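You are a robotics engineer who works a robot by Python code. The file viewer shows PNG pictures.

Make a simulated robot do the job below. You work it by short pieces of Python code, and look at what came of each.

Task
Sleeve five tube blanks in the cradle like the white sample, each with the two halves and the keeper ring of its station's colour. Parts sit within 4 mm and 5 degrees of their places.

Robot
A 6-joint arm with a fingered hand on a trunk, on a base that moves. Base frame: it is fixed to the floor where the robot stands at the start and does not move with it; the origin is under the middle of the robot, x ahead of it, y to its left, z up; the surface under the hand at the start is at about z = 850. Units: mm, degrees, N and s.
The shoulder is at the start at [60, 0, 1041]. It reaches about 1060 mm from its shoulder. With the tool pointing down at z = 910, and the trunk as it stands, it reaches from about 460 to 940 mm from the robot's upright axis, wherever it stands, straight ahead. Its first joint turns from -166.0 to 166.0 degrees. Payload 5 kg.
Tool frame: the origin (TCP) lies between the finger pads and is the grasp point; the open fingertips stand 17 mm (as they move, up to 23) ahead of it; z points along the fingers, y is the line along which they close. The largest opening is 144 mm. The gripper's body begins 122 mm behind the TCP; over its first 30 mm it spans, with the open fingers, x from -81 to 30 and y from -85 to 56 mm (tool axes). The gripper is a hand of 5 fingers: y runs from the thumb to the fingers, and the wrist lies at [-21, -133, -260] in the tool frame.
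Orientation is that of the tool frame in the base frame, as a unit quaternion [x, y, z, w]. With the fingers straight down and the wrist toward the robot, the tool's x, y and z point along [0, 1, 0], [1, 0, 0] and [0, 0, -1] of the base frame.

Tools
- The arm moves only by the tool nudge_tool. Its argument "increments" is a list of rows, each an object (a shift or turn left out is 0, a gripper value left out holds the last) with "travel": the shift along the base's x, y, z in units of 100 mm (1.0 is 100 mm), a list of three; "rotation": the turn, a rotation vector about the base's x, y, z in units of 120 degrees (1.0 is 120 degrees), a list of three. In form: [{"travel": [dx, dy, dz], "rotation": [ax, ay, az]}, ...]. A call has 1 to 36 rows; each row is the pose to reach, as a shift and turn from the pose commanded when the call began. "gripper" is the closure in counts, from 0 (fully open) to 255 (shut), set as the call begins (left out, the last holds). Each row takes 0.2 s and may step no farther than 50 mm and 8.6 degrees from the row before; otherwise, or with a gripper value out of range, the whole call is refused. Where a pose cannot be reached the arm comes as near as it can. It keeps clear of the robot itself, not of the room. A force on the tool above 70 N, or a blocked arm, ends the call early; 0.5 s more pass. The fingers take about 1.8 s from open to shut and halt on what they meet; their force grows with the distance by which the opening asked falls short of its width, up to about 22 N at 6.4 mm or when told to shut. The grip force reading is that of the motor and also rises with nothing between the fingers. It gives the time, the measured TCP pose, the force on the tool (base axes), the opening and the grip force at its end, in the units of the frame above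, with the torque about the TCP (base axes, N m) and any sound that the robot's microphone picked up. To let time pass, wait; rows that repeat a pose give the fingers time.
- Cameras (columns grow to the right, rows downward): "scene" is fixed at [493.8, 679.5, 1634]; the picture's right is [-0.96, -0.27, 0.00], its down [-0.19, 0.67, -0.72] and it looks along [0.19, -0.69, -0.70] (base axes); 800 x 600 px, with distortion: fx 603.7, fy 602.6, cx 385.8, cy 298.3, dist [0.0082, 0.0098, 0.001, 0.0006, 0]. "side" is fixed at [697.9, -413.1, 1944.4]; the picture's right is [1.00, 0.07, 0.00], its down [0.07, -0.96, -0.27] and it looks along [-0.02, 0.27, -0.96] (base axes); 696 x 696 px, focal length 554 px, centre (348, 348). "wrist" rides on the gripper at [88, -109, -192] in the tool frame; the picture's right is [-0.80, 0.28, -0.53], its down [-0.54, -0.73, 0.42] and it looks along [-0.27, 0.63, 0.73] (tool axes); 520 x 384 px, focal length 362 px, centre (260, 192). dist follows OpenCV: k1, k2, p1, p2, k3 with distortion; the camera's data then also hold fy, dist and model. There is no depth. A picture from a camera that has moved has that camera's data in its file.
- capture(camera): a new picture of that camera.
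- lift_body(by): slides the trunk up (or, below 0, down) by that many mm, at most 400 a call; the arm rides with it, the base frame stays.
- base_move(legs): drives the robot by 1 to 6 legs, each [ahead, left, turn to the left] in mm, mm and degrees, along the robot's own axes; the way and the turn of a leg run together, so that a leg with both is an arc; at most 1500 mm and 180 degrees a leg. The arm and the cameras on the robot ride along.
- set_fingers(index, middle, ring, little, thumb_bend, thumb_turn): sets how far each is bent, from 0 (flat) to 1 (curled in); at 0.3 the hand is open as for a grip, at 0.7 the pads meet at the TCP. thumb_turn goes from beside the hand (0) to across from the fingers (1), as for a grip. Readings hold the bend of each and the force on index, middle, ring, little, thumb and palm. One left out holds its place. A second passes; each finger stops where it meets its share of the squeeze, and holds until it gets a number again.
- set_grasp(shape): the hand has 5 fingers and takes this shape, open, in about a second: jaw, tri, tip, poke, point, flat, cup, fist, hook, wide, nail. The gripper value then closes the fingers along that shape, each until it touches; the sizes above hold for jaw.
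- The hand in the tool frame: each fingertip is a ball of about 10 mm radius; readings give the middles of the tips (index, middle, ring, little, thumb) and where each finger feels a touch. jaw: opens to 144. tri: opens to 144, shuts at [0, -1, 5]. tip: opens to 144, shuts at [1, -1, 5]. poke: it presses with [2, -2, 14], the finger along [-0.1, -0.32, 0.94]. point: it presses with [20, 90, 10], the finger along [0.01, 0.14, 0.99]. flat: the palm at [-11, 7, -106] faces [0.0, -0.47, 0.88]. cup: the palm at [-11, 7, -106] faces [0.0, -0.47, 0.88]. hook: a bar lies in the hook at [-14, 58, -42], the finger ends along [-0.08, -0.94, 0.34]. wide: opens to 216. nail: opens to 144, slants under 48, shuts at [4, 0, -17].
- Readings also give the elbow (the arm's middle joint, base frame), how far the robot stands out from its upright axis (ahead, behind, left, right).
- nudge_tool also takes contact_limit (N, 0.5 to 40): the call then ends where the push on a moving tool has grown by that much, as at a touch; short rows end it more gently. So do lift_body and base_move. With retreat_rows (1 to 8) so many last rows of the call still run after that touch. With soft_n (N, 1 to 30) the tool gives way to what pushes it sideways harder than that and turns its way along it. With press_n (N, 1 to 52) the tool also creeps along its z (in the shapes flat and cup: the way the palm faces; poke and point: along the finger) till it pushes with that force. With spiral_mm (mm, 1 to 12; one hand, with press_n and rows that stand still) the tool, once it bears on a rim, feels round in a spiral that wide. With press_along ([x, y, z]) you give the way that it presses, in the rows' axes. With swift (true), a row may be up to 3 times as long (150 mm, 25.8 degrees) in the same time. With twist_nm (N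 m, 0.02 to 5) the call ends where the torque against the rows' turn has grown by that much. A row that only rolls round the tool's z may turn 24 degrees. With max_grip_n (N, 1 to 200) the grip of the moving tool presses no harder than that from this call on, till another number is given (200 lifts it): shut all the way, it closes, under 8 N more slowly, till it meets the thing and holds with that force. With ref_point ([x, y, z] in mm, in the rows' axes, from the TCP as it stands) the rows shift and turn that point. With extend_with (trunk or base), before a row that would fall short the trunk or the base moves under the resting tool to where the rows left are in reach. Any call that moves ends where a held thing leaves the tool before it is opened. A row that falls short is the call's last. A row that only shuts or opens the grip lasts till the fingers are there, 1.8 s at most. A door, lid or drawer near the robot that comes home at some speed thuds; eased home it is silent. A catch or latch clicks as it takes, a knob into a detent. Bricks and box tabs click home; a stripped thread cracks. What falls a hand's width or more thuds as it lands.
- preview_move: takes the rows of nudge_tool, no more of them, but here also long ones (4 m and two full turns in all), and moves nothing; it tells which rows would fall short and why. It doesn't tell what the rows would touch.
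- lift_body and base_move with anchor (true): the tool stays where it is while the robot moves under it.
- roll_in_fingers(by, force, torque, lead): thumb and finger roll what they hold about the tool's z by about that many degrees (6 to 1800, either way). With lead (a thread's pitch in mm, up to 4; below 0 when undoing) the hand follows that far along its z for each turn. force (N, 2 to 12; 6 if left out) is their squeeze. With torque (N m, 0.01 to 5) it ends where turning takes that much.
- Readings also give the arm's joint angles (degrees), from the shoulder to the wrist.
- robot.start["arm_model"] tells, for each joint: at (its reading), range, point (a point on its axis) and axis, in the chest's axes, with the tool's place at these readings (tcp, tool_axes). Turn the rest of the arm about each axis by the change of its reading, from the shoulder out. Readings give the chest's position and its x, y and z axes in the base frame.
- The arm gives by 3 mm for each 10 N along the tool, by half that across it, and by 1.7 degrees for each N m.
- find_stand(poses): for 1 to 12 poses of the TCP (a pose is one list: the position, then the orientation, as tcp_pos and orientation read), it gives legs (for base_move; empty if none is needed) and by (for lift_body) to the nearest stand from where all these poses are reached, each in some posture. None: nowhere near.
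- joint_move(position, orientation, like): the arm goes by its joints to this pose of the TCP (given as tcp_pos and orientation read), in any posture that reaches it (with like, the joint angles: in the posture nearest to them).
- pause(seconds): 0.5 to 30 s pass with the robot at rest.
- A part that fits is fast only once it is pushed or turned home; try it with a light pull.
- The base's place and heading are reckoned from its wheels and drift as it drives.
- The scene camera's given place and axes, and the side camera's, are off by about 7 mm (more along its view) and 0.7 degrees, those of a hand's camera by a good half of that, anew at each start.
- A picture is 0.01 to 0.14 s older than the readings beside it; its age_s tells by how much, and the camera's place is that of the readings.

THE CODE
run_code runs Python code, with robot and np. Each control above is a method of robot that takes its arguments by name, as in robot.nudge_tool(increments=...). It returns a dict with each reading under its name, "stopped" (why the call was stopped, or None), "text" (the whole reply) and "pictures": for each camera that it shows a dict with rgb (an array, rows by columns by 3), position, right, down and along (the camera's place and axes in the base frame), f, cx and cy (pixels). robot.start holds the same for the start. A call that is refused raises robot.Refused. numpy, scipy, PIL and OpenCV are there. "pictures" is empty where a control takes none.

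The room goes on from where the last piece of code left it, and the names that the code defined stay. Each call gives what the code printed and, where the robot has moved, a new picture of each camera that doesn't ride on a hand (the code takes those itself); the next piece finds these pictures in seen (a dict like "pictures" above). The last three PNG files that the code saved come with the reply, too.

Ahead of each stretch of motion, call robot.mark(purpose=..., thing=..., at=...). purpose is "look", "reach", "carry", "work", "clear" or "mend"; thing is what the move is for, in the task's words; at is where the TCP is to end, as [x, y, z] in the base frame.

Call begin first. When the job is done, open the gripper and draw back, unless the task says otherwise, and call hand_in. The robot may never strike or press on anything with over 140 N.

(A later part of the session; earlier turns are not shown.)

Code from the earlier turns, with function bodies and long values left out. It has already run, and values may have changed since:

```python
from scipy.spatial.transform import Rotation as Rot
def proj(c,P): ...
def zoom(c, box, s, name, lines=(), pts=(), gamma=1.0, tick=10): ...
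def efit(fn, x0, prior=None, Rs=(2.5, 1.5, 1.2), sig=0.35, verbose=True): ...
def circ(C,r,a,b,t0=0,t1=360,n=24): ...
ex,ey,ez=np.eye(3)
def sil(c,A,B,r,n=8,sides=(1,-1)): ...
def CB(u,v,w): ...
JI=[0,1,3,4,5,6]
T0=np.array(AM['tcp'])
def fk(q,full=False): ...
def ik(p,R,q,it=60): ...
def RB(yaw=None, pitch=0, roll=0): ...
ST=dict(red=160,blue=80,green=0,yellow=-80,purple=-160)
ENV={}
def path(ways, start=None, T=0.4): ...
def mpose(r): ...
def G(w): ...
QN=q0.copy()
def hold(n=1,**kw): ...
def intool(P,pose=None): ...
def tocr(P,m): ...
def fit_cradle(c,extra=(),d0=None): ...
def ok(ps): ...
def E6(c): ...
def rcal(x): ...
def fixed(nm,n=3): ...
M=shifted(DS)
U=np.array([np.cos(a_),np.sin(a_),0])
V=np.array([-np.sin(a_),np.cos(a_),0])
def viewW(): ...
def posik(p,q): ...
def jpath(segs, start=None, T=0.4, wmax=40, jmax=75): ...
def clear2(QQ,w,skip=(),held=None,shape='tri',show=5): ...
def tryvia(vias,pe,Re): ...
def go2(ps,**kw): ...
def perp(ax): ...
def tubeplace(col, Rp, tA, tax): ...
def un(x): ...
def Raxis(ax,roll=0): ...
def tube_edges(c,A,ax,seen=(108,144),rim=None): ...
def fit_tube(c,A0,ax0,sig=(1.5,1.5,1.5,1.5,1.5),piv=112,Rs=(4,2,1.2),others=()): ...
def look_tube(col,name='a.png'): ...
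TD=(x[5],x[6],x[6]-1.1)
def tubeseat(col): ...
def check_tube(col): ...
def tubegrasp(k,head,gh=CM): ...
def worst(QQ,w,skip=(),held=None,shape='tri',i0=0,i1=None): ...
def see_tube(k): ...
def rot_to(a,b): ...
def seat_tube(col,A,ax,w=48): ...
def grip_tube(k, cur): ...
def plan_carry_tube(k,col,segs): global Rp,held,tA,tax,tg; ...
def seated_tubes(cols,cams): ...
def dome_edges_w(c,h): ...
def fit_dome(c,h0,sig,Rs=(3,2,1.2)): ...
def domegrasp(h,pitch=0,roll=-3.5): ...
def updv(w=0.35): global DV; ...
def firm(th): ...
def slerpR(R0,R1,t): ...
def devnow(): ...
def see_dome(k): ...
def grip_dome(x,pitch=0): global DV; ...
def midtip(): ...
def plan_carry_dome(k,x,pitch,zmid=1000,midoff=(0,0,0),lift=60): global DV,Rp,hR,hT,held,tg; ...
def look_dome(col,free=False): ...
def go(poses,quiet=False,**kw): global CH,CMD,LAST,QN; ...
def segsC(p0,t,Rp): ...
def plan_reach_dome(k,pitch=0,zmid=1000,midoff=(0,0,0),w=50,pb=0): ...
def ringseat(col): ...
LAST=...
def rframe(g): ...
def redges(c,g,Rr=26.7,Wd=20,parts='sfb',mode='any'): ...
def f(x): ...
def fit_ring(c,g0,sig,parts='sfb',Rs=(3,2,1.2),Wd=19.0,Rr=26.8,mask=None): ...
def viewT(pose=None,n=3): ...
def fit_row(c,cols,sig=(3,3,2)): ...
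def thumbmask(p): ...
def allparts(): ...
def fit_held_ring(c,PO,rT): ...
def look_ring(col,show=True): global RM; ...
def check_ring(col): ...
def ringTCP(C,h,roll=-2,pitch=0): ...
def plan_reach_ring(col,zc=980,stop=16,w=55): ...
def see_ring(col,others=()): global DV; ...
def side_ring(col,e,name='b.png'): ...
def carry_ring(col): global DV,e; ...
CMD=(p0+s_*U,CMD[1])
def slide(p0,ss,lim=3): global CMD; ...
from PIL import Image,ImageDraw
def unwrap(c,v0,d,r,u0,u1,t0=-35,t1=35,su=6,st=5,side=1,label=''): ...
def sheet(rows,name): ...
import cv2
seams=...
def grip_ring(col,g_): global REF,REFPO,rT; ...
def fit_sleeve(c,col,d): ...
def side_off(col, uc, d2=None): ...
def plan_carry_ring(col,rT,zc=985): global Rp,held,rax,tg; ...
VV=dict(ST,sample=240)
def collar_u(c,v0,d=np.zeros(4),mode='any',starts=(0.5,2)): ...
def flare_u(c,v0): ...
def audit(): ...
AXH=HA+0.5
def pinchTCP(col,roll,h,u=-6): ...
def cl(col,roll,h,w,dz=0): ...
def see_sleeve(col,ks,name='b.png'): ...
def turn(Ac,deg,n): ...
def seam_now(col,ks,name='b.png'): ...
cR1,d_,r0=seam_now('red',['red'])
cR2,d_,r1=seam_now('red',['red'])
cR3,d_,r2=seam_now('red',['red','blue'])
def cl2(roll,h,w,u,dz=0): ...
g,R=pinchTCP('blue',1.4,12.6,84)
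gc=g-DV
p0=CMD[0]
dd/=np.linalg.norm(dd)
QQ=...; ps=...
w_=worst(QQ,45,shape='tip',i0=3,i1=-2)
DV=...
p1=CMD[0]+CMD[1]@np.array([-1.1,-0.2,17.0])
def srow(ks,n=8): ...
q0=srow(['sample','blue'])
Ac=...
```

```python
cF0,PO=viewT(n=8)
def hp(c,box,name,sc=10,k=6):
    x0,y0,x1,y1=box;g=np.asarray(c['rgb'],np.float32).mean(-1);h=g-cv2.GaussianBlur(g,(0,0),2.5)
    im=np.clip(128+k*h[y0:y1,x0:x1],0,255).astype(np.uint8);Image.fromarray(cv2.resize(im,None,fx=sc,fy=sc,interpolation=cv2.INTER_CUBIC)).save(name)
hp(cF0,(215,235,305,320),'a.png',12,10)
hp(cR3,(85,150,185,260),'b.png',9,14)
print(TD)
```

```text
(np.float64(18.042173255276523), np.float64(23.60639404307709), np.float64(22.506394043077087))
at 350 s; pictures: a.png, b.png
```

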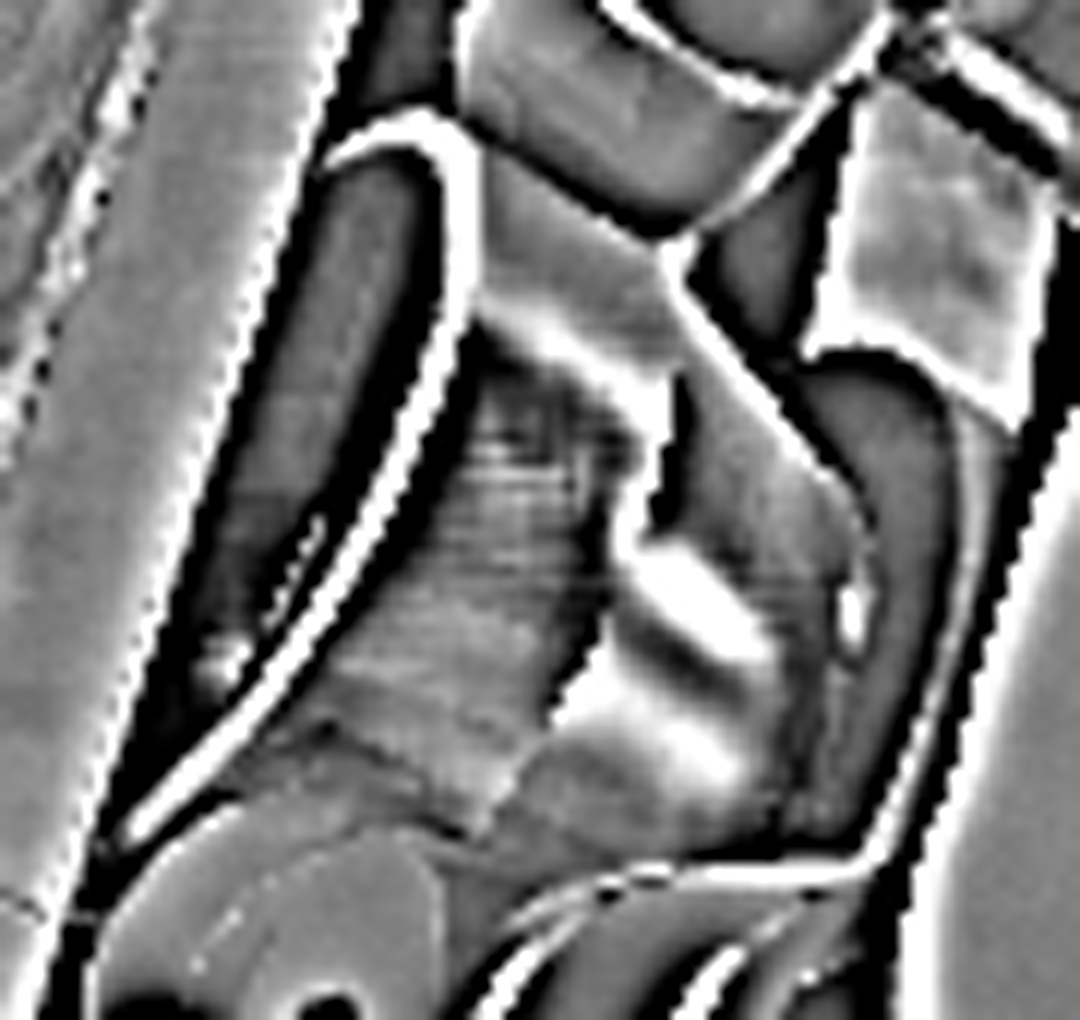

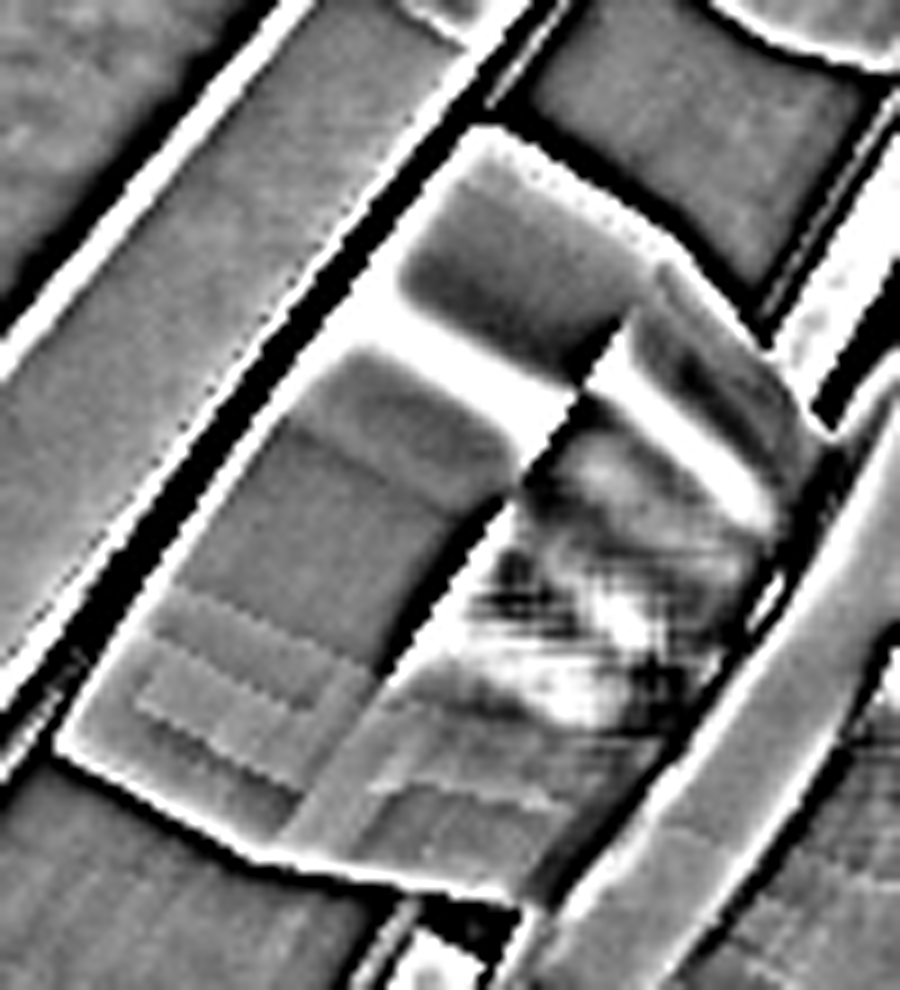

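```python
import inspect
sheet(srow(['sample','red','blue','green']),'a.png')
w=robot.capture(camera='wrist')
from PIL import Image
Image.fromarray(w['pictures']['wrist']['rgb']).resize((1040,768),Image.LANCZOS).save('b.png')
s=fixed('scene',6)
print(s.keys())
Image.fromarray(np.clip(s['rgb'],0,255).astype(np.uint8)).resize((1600,1200),Image.LANCZOS).save('c.png')
```

```text
dict_keys(['position', 'right', 'down', 'along', 'f', 'cx', 'cy', 'fy', 'dist', 'model', 'age_s', 'rgb', 'g'])
at 350 s; pictures: a.png, b.png, c.png
```

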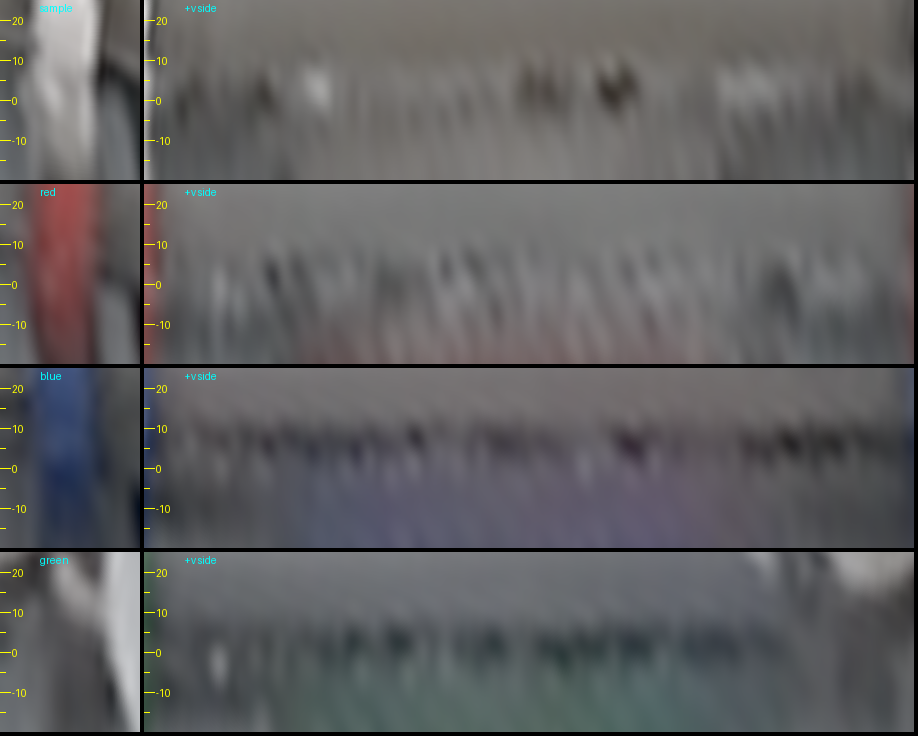

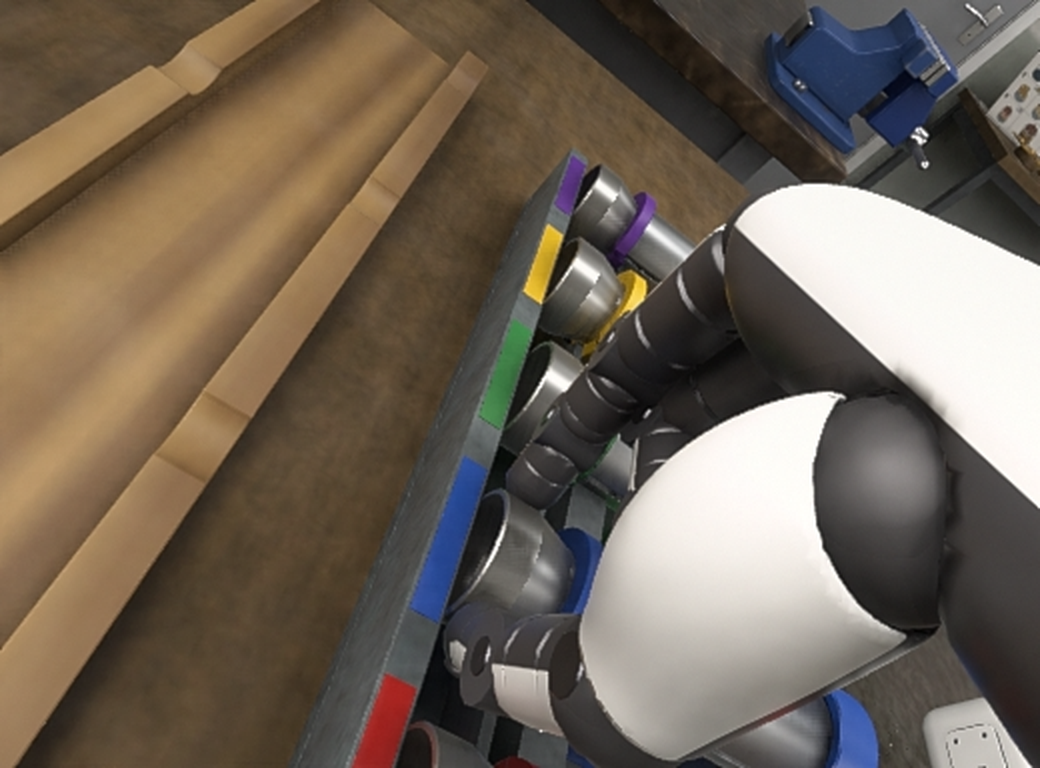

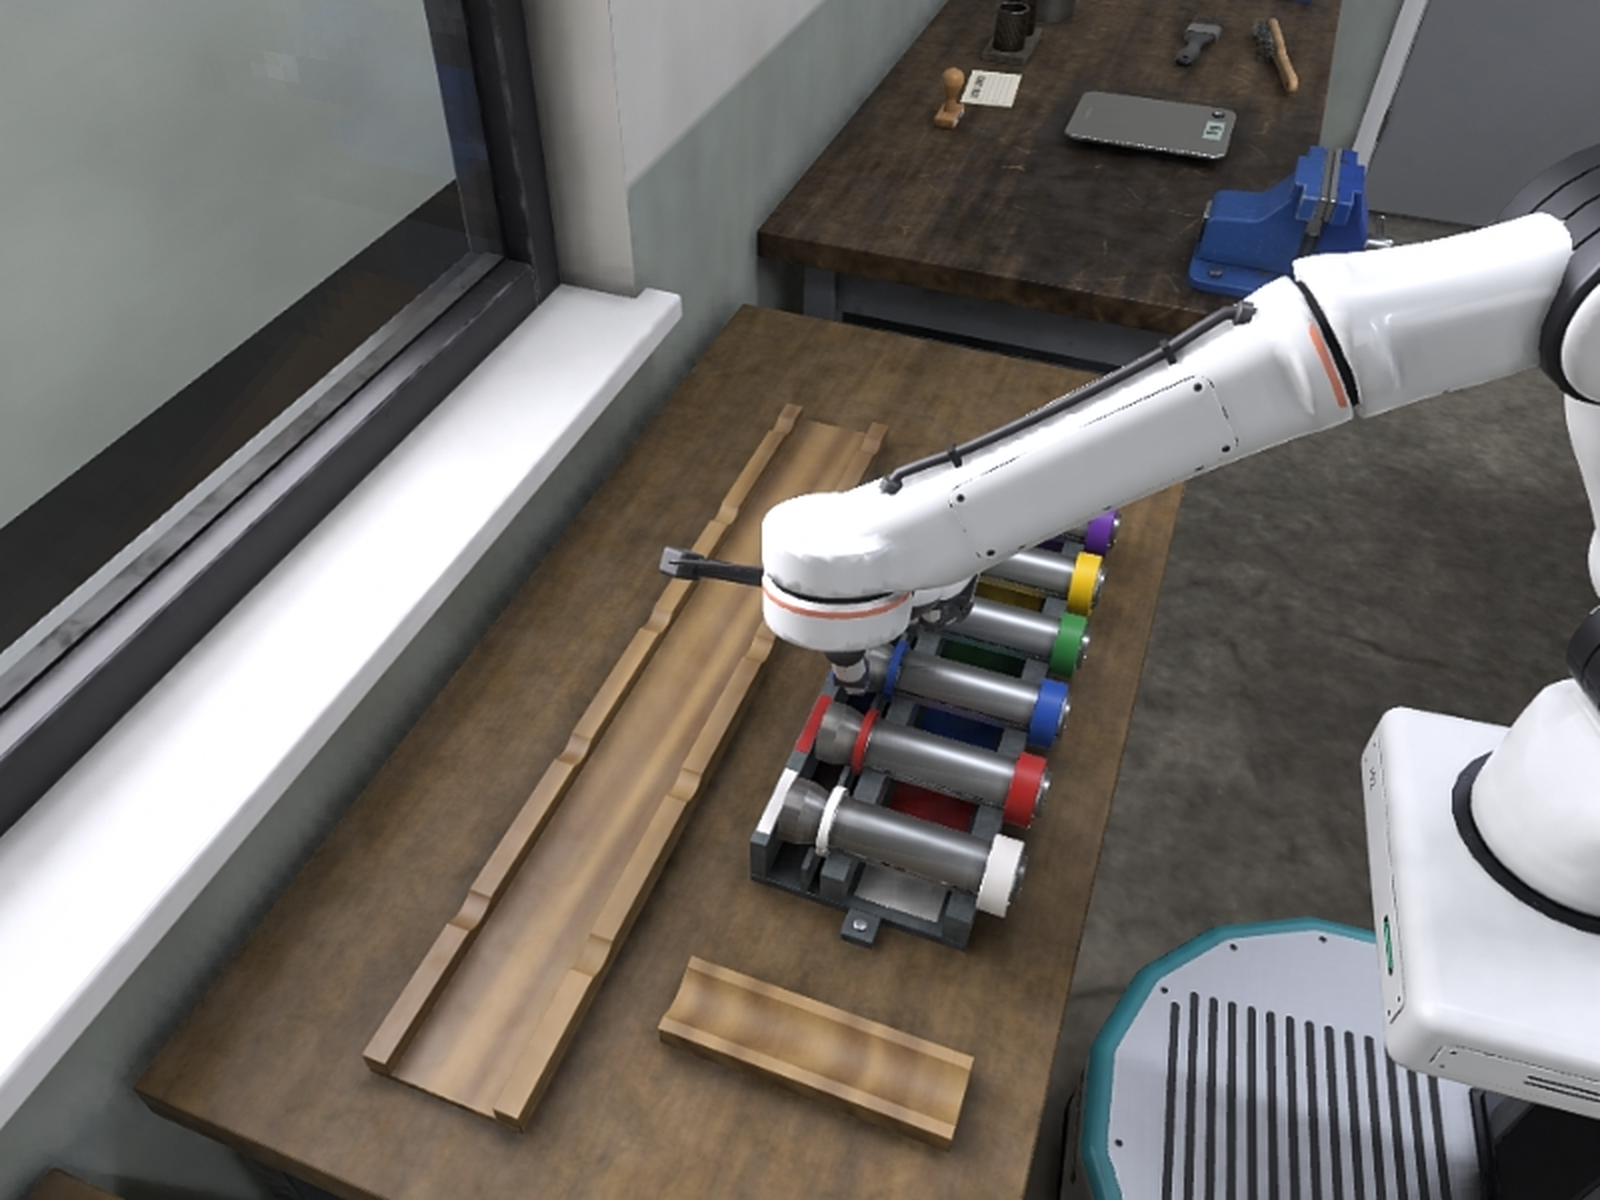

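```python
s_before=fixed('scene',10)
Ac=CMD[0]+CMD[1]@np.array([0,-1.1,17.35])
print('axis pt (cradle)',tocr(Ac+DV,M).round(1))
ps=turn(Ac,-6,6)
print(ps[-1][0], ok(ps))
```

```text
axis pt (cradle) [83.7 80.4 36.5]
  every row is in reach (np.float64(0.3), np.float64(1.0))
[608.    8.2 912.3] True
at 350 s; pictures: scene, side
```

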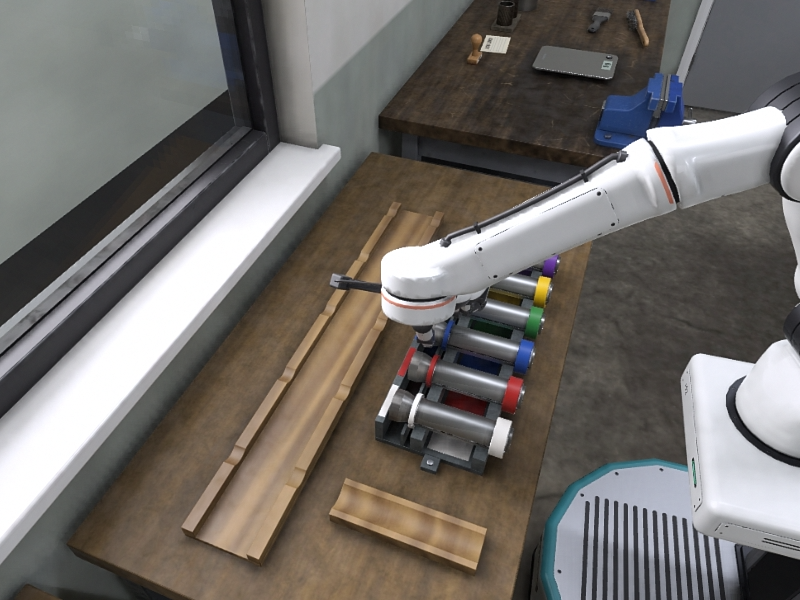

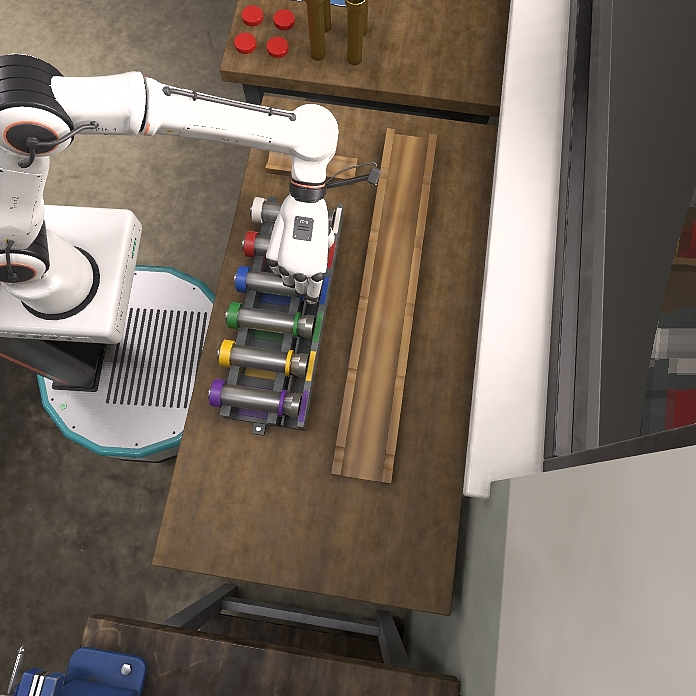

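```python
ps=[(p+np.array([0,0,-0.7]),R) for p,R in turn(Ac,-6,6)]
robot.mark(purpose='mend',thing='blue upper half',at=(ps[-1][0]+DV).round(1).tolist())
r=go(ps,gripper=255,max_grip_n=11)
print(r['finger forces'],r['fingertips'][0],r['fingertips'][4],r['touch'],r['torque'])
s_after=fixed('scene',10)
z4=np.zeros(4)
def st(s2,k): return [unwrap(s2,VV[k],z4,26.1,50,70,t0=-20,t1=25,su=7,st=4,label=k),unwrap(s2,VV[k],z4,20.8,-55,55,t0=-20,t1=25,su=7,st=4,label='+v side')]
sheet([st(s_before,'blue'),st(s_after,'blue'),st(s_after,'sample'),st(s_after,'red')],'a.png')
```

```text
t 351.8 tcp [606.1   6.7 915.7] dev [-1.9 -1.5  4.1] rot [0.15, 0.02, -0.15] F [-0.3, 0.3, 4.2] Tq [-0.02, -0.02, -0.01] w 36.5 gf 5.0 ff [5.4, 0.1, 0.0, 0.0, 5.3, 0.0] stop None
   tips [[1.0, 27.8, 6.5], [-12.2, -5.0, -76.2], [0.1, -29.9, 3.6]] chest z 1041.8 ['touch: [[0.4, 21.0, 8.4], -, -, -, [-0.5, -22.0, 9.3]]']
[5.4, 0.1, 0.0, 0.0, 5.3, 0.0] [1.0, 27.8, 6.5] [0.1, -29.9, 3.6] [[0.4, 21.0, 8.4], None, None, None, [-0.5, -22.0, 9.3]] [-0.02, -0.02, -0.01]
at 352 s; pictures: scene, side, a.png
```

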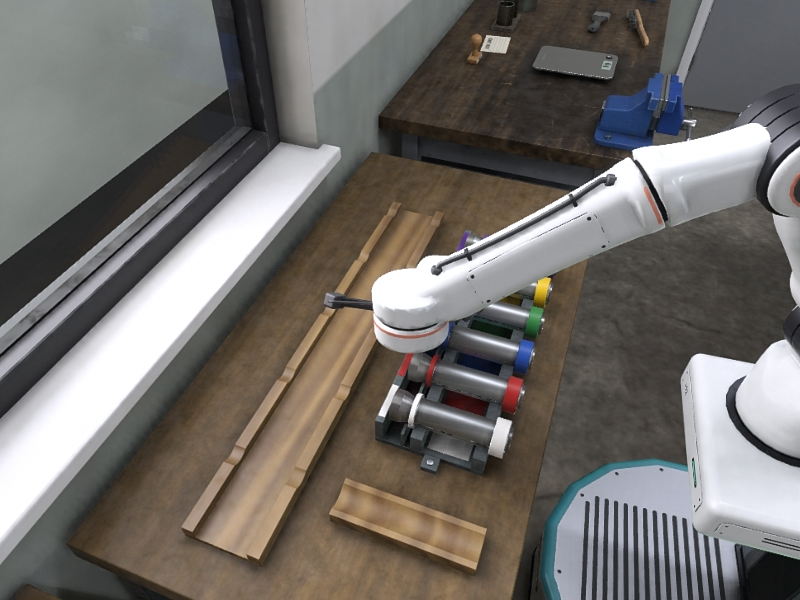

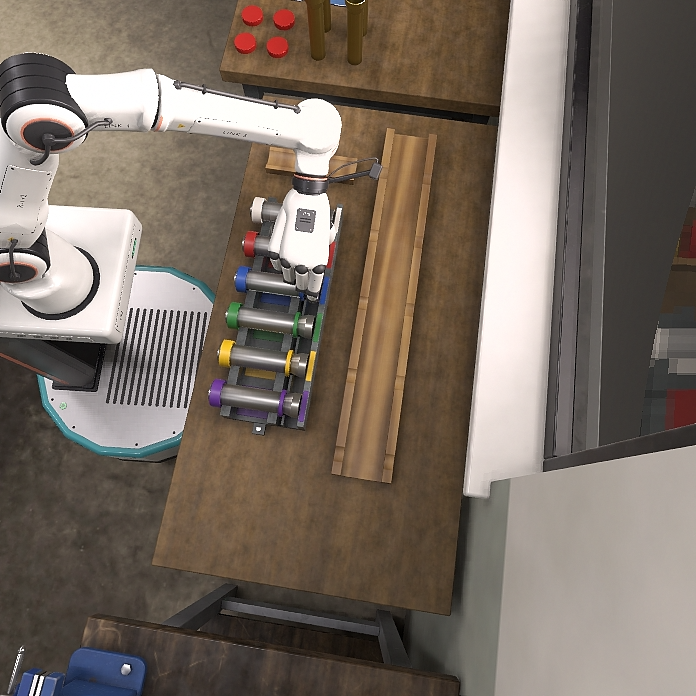

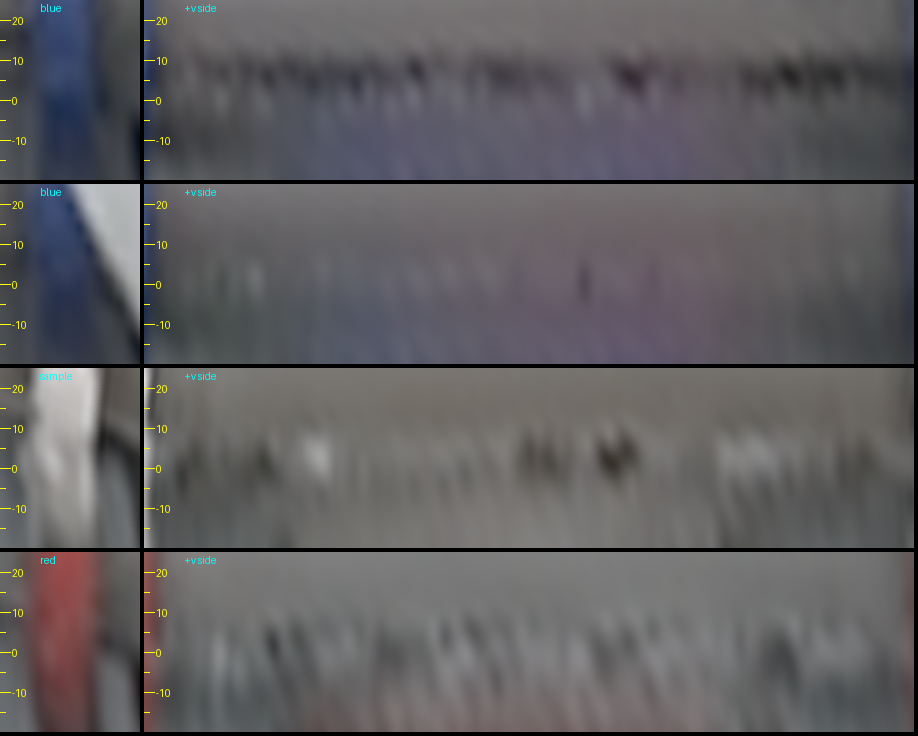

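```python
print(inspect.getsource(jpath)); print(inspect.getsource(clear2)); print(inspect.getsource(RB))
p0,R0=CMD
print(tocr(p0+DV,M).round(1), Rot.from_matrix(R0@RB().T).as_rotvec(degrees=True).round(1))
ps,QQ=jpath([('L',p0+[0,0,40],R0,100)])
print(len(ps)); clear2(QQ,45,shape='tip',show=6)
```

```text
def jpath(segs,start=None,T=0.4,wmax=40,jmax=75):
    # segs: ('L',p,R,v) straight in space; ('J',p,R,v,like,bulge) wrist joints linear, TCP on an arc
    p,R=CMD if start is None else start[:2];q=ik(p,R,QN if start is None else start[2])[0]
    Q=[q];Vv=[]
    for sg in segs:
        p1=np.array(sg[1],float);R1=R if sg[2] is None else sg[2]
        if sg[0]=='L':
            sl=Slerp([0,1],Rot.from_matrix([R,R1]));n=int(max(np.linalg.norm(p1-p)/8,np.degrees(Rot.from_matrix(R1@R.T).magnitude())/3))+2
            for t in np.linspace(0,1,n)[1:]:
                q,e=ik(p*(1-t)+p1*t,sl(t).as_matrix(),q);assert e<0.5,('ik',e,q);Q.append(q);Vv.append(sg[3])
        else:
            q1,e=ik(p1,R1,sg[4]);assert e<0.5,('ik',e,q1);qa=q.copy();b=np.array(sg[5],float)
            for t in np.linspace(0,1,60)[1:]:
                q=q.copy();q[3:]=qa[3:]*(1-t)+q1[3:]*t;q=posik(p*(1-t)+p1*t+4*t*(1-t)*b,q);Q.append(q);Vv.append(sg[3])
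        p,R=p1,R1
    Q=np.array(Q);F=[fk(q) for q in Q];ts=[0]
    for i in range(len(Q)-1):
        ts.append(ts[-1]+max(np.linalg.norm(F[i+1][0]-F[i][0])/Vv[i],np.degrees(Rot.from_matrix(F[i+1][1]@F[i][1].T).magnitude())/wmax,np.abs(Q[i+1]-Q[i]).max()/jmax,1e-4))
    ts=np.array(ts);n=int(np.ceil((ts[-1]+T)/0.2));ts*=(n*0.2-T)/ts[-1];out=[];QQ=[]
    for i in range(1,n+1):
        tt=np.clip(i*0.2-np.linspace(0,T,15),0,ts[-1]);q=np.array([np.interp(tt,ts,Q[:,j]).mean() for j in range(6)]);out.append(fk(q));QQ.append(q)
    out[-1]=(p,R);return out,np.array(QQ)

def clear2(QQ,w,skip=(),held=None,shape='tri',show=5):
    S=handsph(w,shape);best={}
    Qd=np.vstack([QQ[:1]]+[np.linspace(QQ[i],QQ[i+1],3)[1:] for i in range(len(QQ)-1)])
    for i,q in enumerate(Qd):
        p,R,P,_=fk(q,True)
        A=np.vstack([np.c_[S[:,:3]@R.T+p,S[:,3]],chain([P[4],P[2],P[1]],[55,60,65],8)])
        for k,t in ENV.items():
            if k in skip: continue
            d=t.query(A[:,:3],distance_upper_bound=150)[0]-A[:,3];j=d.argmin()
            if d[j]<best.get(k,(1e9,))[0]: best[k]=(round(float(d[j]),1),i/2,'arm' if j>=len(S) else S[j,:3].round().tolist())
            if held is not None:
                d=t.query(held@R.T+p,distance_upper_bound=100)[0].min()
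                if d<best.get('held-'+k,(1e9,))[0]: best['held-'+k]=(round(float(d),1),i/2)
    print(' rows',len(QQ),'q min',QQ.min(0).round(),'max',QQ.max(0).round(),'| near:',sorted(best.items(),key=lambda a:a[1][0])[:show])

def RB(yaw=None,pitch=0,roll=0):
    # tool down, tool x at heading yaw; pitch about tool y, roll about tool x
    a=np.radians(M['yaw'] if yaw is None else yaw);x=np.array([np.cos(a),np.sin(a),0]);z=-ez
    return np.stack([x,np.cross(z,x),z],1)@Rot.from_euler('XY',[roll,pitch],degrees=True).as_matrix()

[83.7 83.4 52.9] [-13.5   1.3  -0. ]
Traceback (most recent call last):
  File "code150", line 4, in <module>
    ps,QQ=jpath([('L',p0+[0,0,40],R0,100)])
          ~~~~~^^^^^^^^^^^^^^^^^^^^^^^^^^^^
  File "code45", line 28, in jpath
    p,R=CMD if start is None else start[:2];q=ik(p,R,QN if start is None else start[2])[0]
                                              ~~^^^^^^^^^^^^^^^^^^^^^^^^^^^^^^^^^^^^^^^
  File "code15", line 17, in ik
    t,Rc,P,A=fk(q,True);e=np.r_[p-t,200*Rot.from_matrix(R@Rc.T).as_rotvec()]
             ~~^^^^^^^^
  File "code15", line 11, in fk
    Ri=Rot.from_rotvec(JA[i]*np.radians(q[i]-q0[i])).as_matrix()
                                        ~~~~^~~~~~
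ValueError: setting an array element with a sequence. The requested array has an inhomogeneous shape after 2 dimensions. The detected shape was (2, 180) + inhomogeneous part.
at 352 s; pictures: none, as the robot has not moved
```

```python
am=robot.start['arm_model']
q0=np.array(am['at'])[JI]; R0=Rot.from_matrix(np.array(am['tool_axes']).T).as_matrix()
print(T0, fk(QN)[0], LAST['tcp_pos'], Rot.from_matrix(fk(QN)[1]@mpose(LAST)[1].T).as_rotvec(degrees=True).round(2))
pc,Rc_=CMD
ps,QQ=jpath([('L',pc+[0,0,40],Rc_,100)])
print(len(ps)); clear2(QQ,45,shape='tip',show=6)
print(list(ENV.keys()))
```

```text
[ 391.3 -232.3   48.3] [607.9   7.1 917.2] [606.1, 6.7, 915.7] [ 0.1 -0.1  0.1]
4
 rows 4 q min [-20.  28.  91. -79. 104.  93.] max [-20.  30.  93. -77. 108.  98.] | near: [('tube_blue', (0.7, 0.0, [1.0, 32.0, 6.0])), ('cradle', (1.5, 0.0, [0.0, -34.0, 4.0])), ('tube_red', (2.7, 0.0, [0.0, -45.0, -19.0])), ('Dred', (13.6, 0.0, [0.0, -45.0, -19.0])), ('Dblue', (14.0, 0.0, [1.0, 32.0, 6.0])), ('Tblue', (15.8, 0.0, [0.0, -34.0, 4.0]))]
['table', 'cradle', 'rack', 'wall', 'sample', 'Tyellow', 'Tpurple', 'Tgreen', 'Tred', 'Tblue', 'tube_blue', 'tube_green', 'tube_yellow', 'Dred', 'tube_red', 'Dblue', 'Dgreen', 'tube_purple', 'Dyellow', 'Dpurple', 'Rred', 'Rblue', 'Rgreen', 'Ryellow', 'Rpurple']
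at 352 s; pictures: none, as the robot has not moved
```

```python
tgt=CB(20,130,130)-DV
ps,QQ=jpath([('L',pc+[0,0,35],Rc_,90),('L',tgt,RB(roll=-8),150)])
clear2(QQ[2:],45,shape='tip',show=4); print(ok(ps))
robot.mark(purpose='clear',thing='blue tube blank',at=(tgt+DV).round(1).tolist())
r=hold(gripper=G(44.5))
print(r['finger forces'])
if max(r['finger forces'])<0.8 and not r['stopped']:
    r=go(ps)
    s_after2=fixed('scene',10)
    sheet([st(s_before,'blue'),st(s_after,'blue'),st(s_after2,'blue'),st(s_after2,'sample'),st(s_after2,'red')],'a.png')
```

```text
rows 5 q min [-25.  18.  92. -78. 108.  93.] max [-21.  27.  97. -74. 112.  94.] | near: [('tube_red', (19.7, 0.0, [0.0, -34.0, 4.0])), ('Dred', (21.1, 0.5, [0.0, -34.0, 4.0])), ('tube_blue', (21.4, 0.0, [1.0, 32.0, 6.0])), ('Dblue', (23.9, 0.0, [1.0, 32.0, 6.0]))]
  every row is in reach (np.float64(29.6), np.float64(1.85))
True
 t 353.5 tcp [606.1   6.7 915.8] dev [-1.9 -1.5  4.2] rot [0.15, 0.14, -0.16] F [-0.8, 0.3, 0.2] Tq [0.0, 0.0, 0.01] w 44.2 gf 0.1 ff [0.0, 0.0, 0.0, 0.0, 0.1, 0.0] stop None
   tips [[-0.1, 32.2, 6.0], [-12.8, -4.4, -72.6], [0.5, -33.6, 3.5]] chest z 1041.7 []
[0.0, 0.0, 0.0, 0.0, 0.1, 0.0]
 t 355.7 tcp [546.8  58.7 990.1] dev [-2.1 -1.9  1.4] rot [-0.05, -0.27, -0.1] F [0.4, -0.8, 0.4] Tq [-0.02, 0.0, 0.0] w 44.3 gf 0.1 ff [0.0, 0.0, 0.0, 0.1, 0.0, 0.1] stop None
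   tips [[-0.1, 32.2, 6.0], [-11.9, -6.4, -67.8], [0.5, -33.6, 3.5]] chest z 1041.7 []
at 356 s; pictures: scene, side, a.png
```

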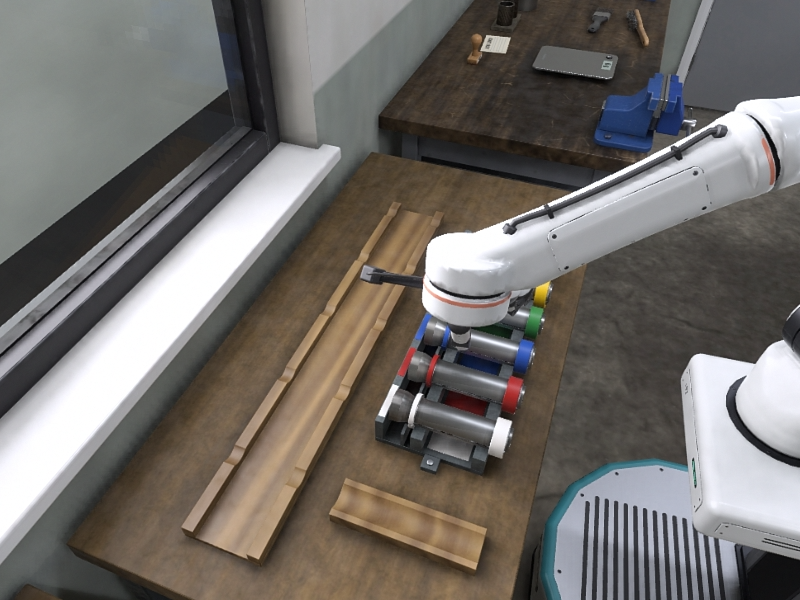

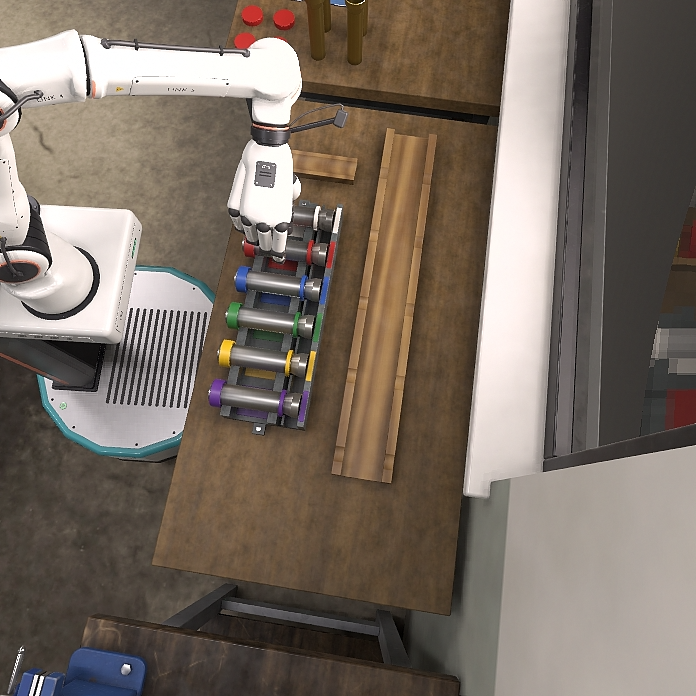

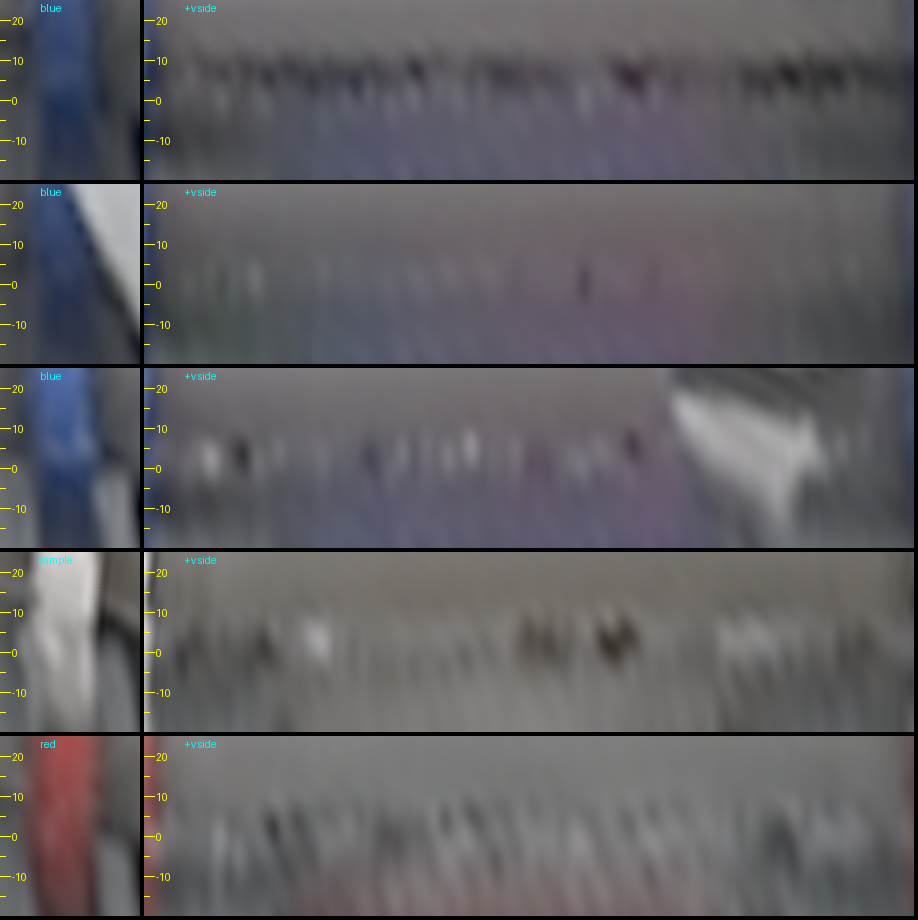

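```python
c,d,L=seams(['red','blue','green','yellow','purple'],name='a.png',n=8)
Image.fromarray(np.clip(c['rgb'],0,255).astype(np.uint8)).resize((1300,960),Image.LANCZOS).save('b.png')
```

```text
cradle [ 1.2  0.6 -0.1  0.2] cam [110. 260. 304.]
at 356 s; pictures: a.png, b.png
```

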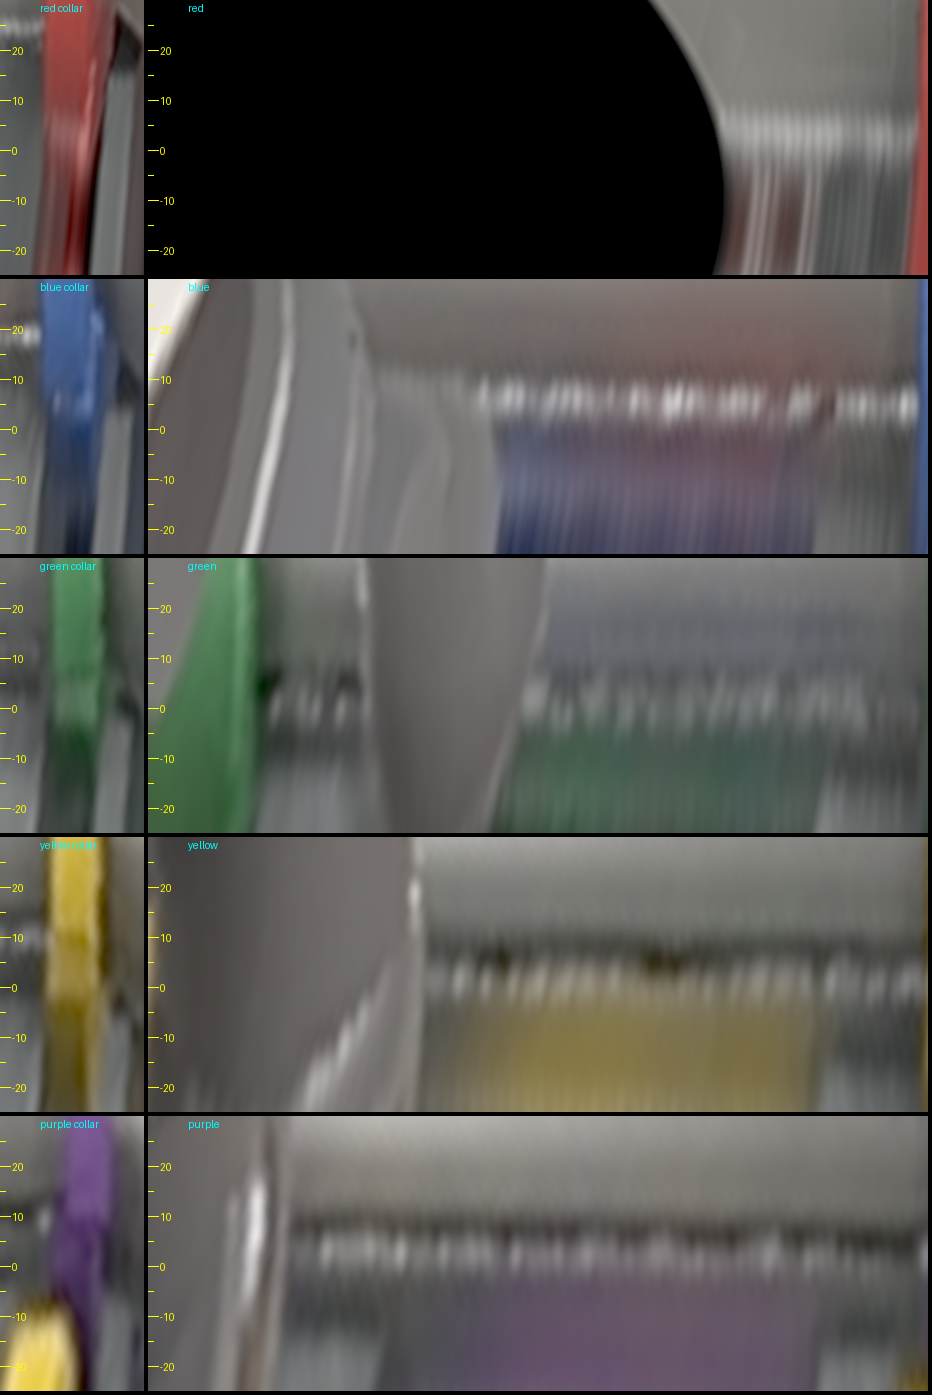

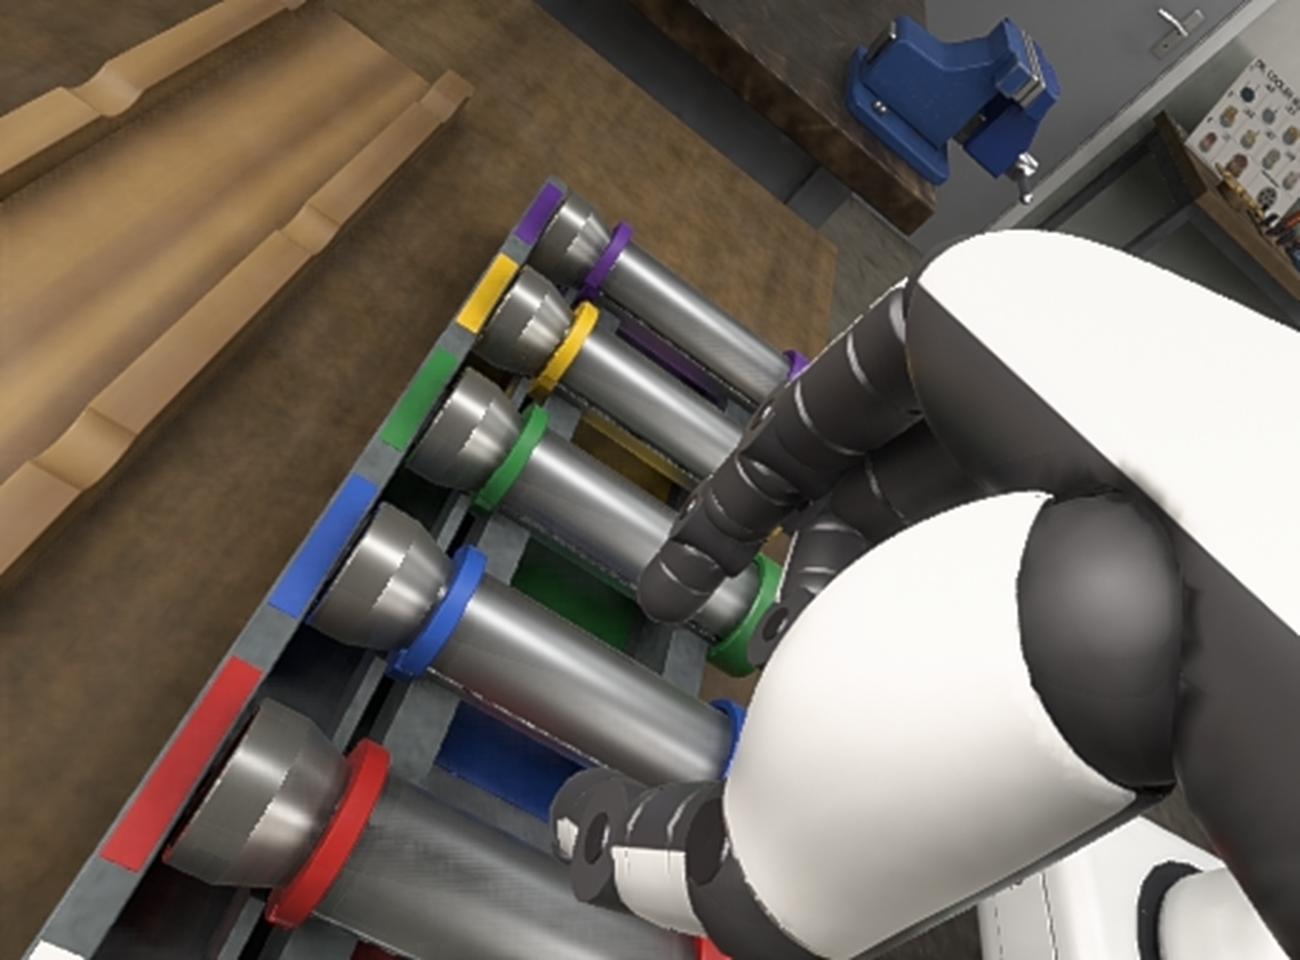

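```python
tgt=CB(-90,230,220)-DV
ps,QQ=jpath([('L',tgt,RB(roll=-8),140)])
clear2(QQ,144,shape='tip',show=4); good=ok(ps); print(good,tgt)
if good:
    robot.mark(purpose='clear',thing='sleeved tube blanks',at=(tgt+DV).round(1).tolist())
    r=go(ps,gripper=0)
    s2,d2=audit()
    c,d,L=seams(['sample','red','blue','green','yellow','purple'],name='a.png',n=8)
    Image.fromarray(np.clip(c['rgb'],0,255).astype(np.uint8)).resize((1300,960),Image.LANCZOS).save('b.png')
    Image.fromarray(np.clip(d2['rgb'],0,255).astype(np.uint8)).crop((180,170,380,450)).resize((1000,1400),Image.LANCZOS).save('c.png')
```

```text
rows 9 q min [-42.  11.  94. -85. 113.  82.] max [-26.  17.  98. -74. 140.  92.] | near: [('sample', (51.2, 0.0, [0.0, -83.0, 4.0])), ('Dred', (66.8, 0.0, [0.0, -83.0, 4.0])), ('tube_red', (69.8, 0.0, [0.0, -83.0, 4.0])), ('Dblue', (72.7, 0.0, [1.0, 81.0, 6.0]))]
  every row is in reach (np.float64(24.8), np.float64(0.03))
True [ 448.8  170.5 1078.7]
 t 358.0 tcp [ 447.   170.1 1080.6] dev [-1.8 -0.4  1.9] rot [-0.05, -0.27, -0.1] F [0.5, -0.2, 0.4] Tq [0.02, 0.01, -0.01] w 138.7 gf 0.0 ff [0.0, 0.1, 0.0, 0.0, 0.0, 0.0] stop None
   tips [[0.4, 81.0, 3.6], [-12.3, -6.1, -66.7], [0.1, -83.3, 3.3]] chest z 1041.7 []
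sample  collar side [59.7, 59.7] [59.7, 59.7] scene [59.6, 59.6] | flare end side 94.4 scene 94.1
red     collar side [59.8, 59.8] [59.5, 59.5] scene [59.3, 59.3] | flare end side 94.1 scene 93.4
blue    collar side [59.0, 59.0] [58.9, 58.9] scene [58.6, 58.6] | flare end side 94.5 scene 94.3
green   collar side [60.5, 60.5] [60.3, 60.3] scene [59.9, 59.9] | flare end side 94.0 scene 95.4
yellow  collar side [60.2, 60.2] [60.0, 60.0] scene [59.8, 59.8] | flare end side 95.4 scene 94.9
purple  collar side [62.1, 62.1] [61.9, 61.9] scene [61.7, 61.7] | flare end side 95.5 scene 95.3
 cradle [-0.3  0.7 -1.3  0.1] cam [  0. 360. 394.]
at 358 s; pictures: scene, side, a.png, b.png, c.png
```

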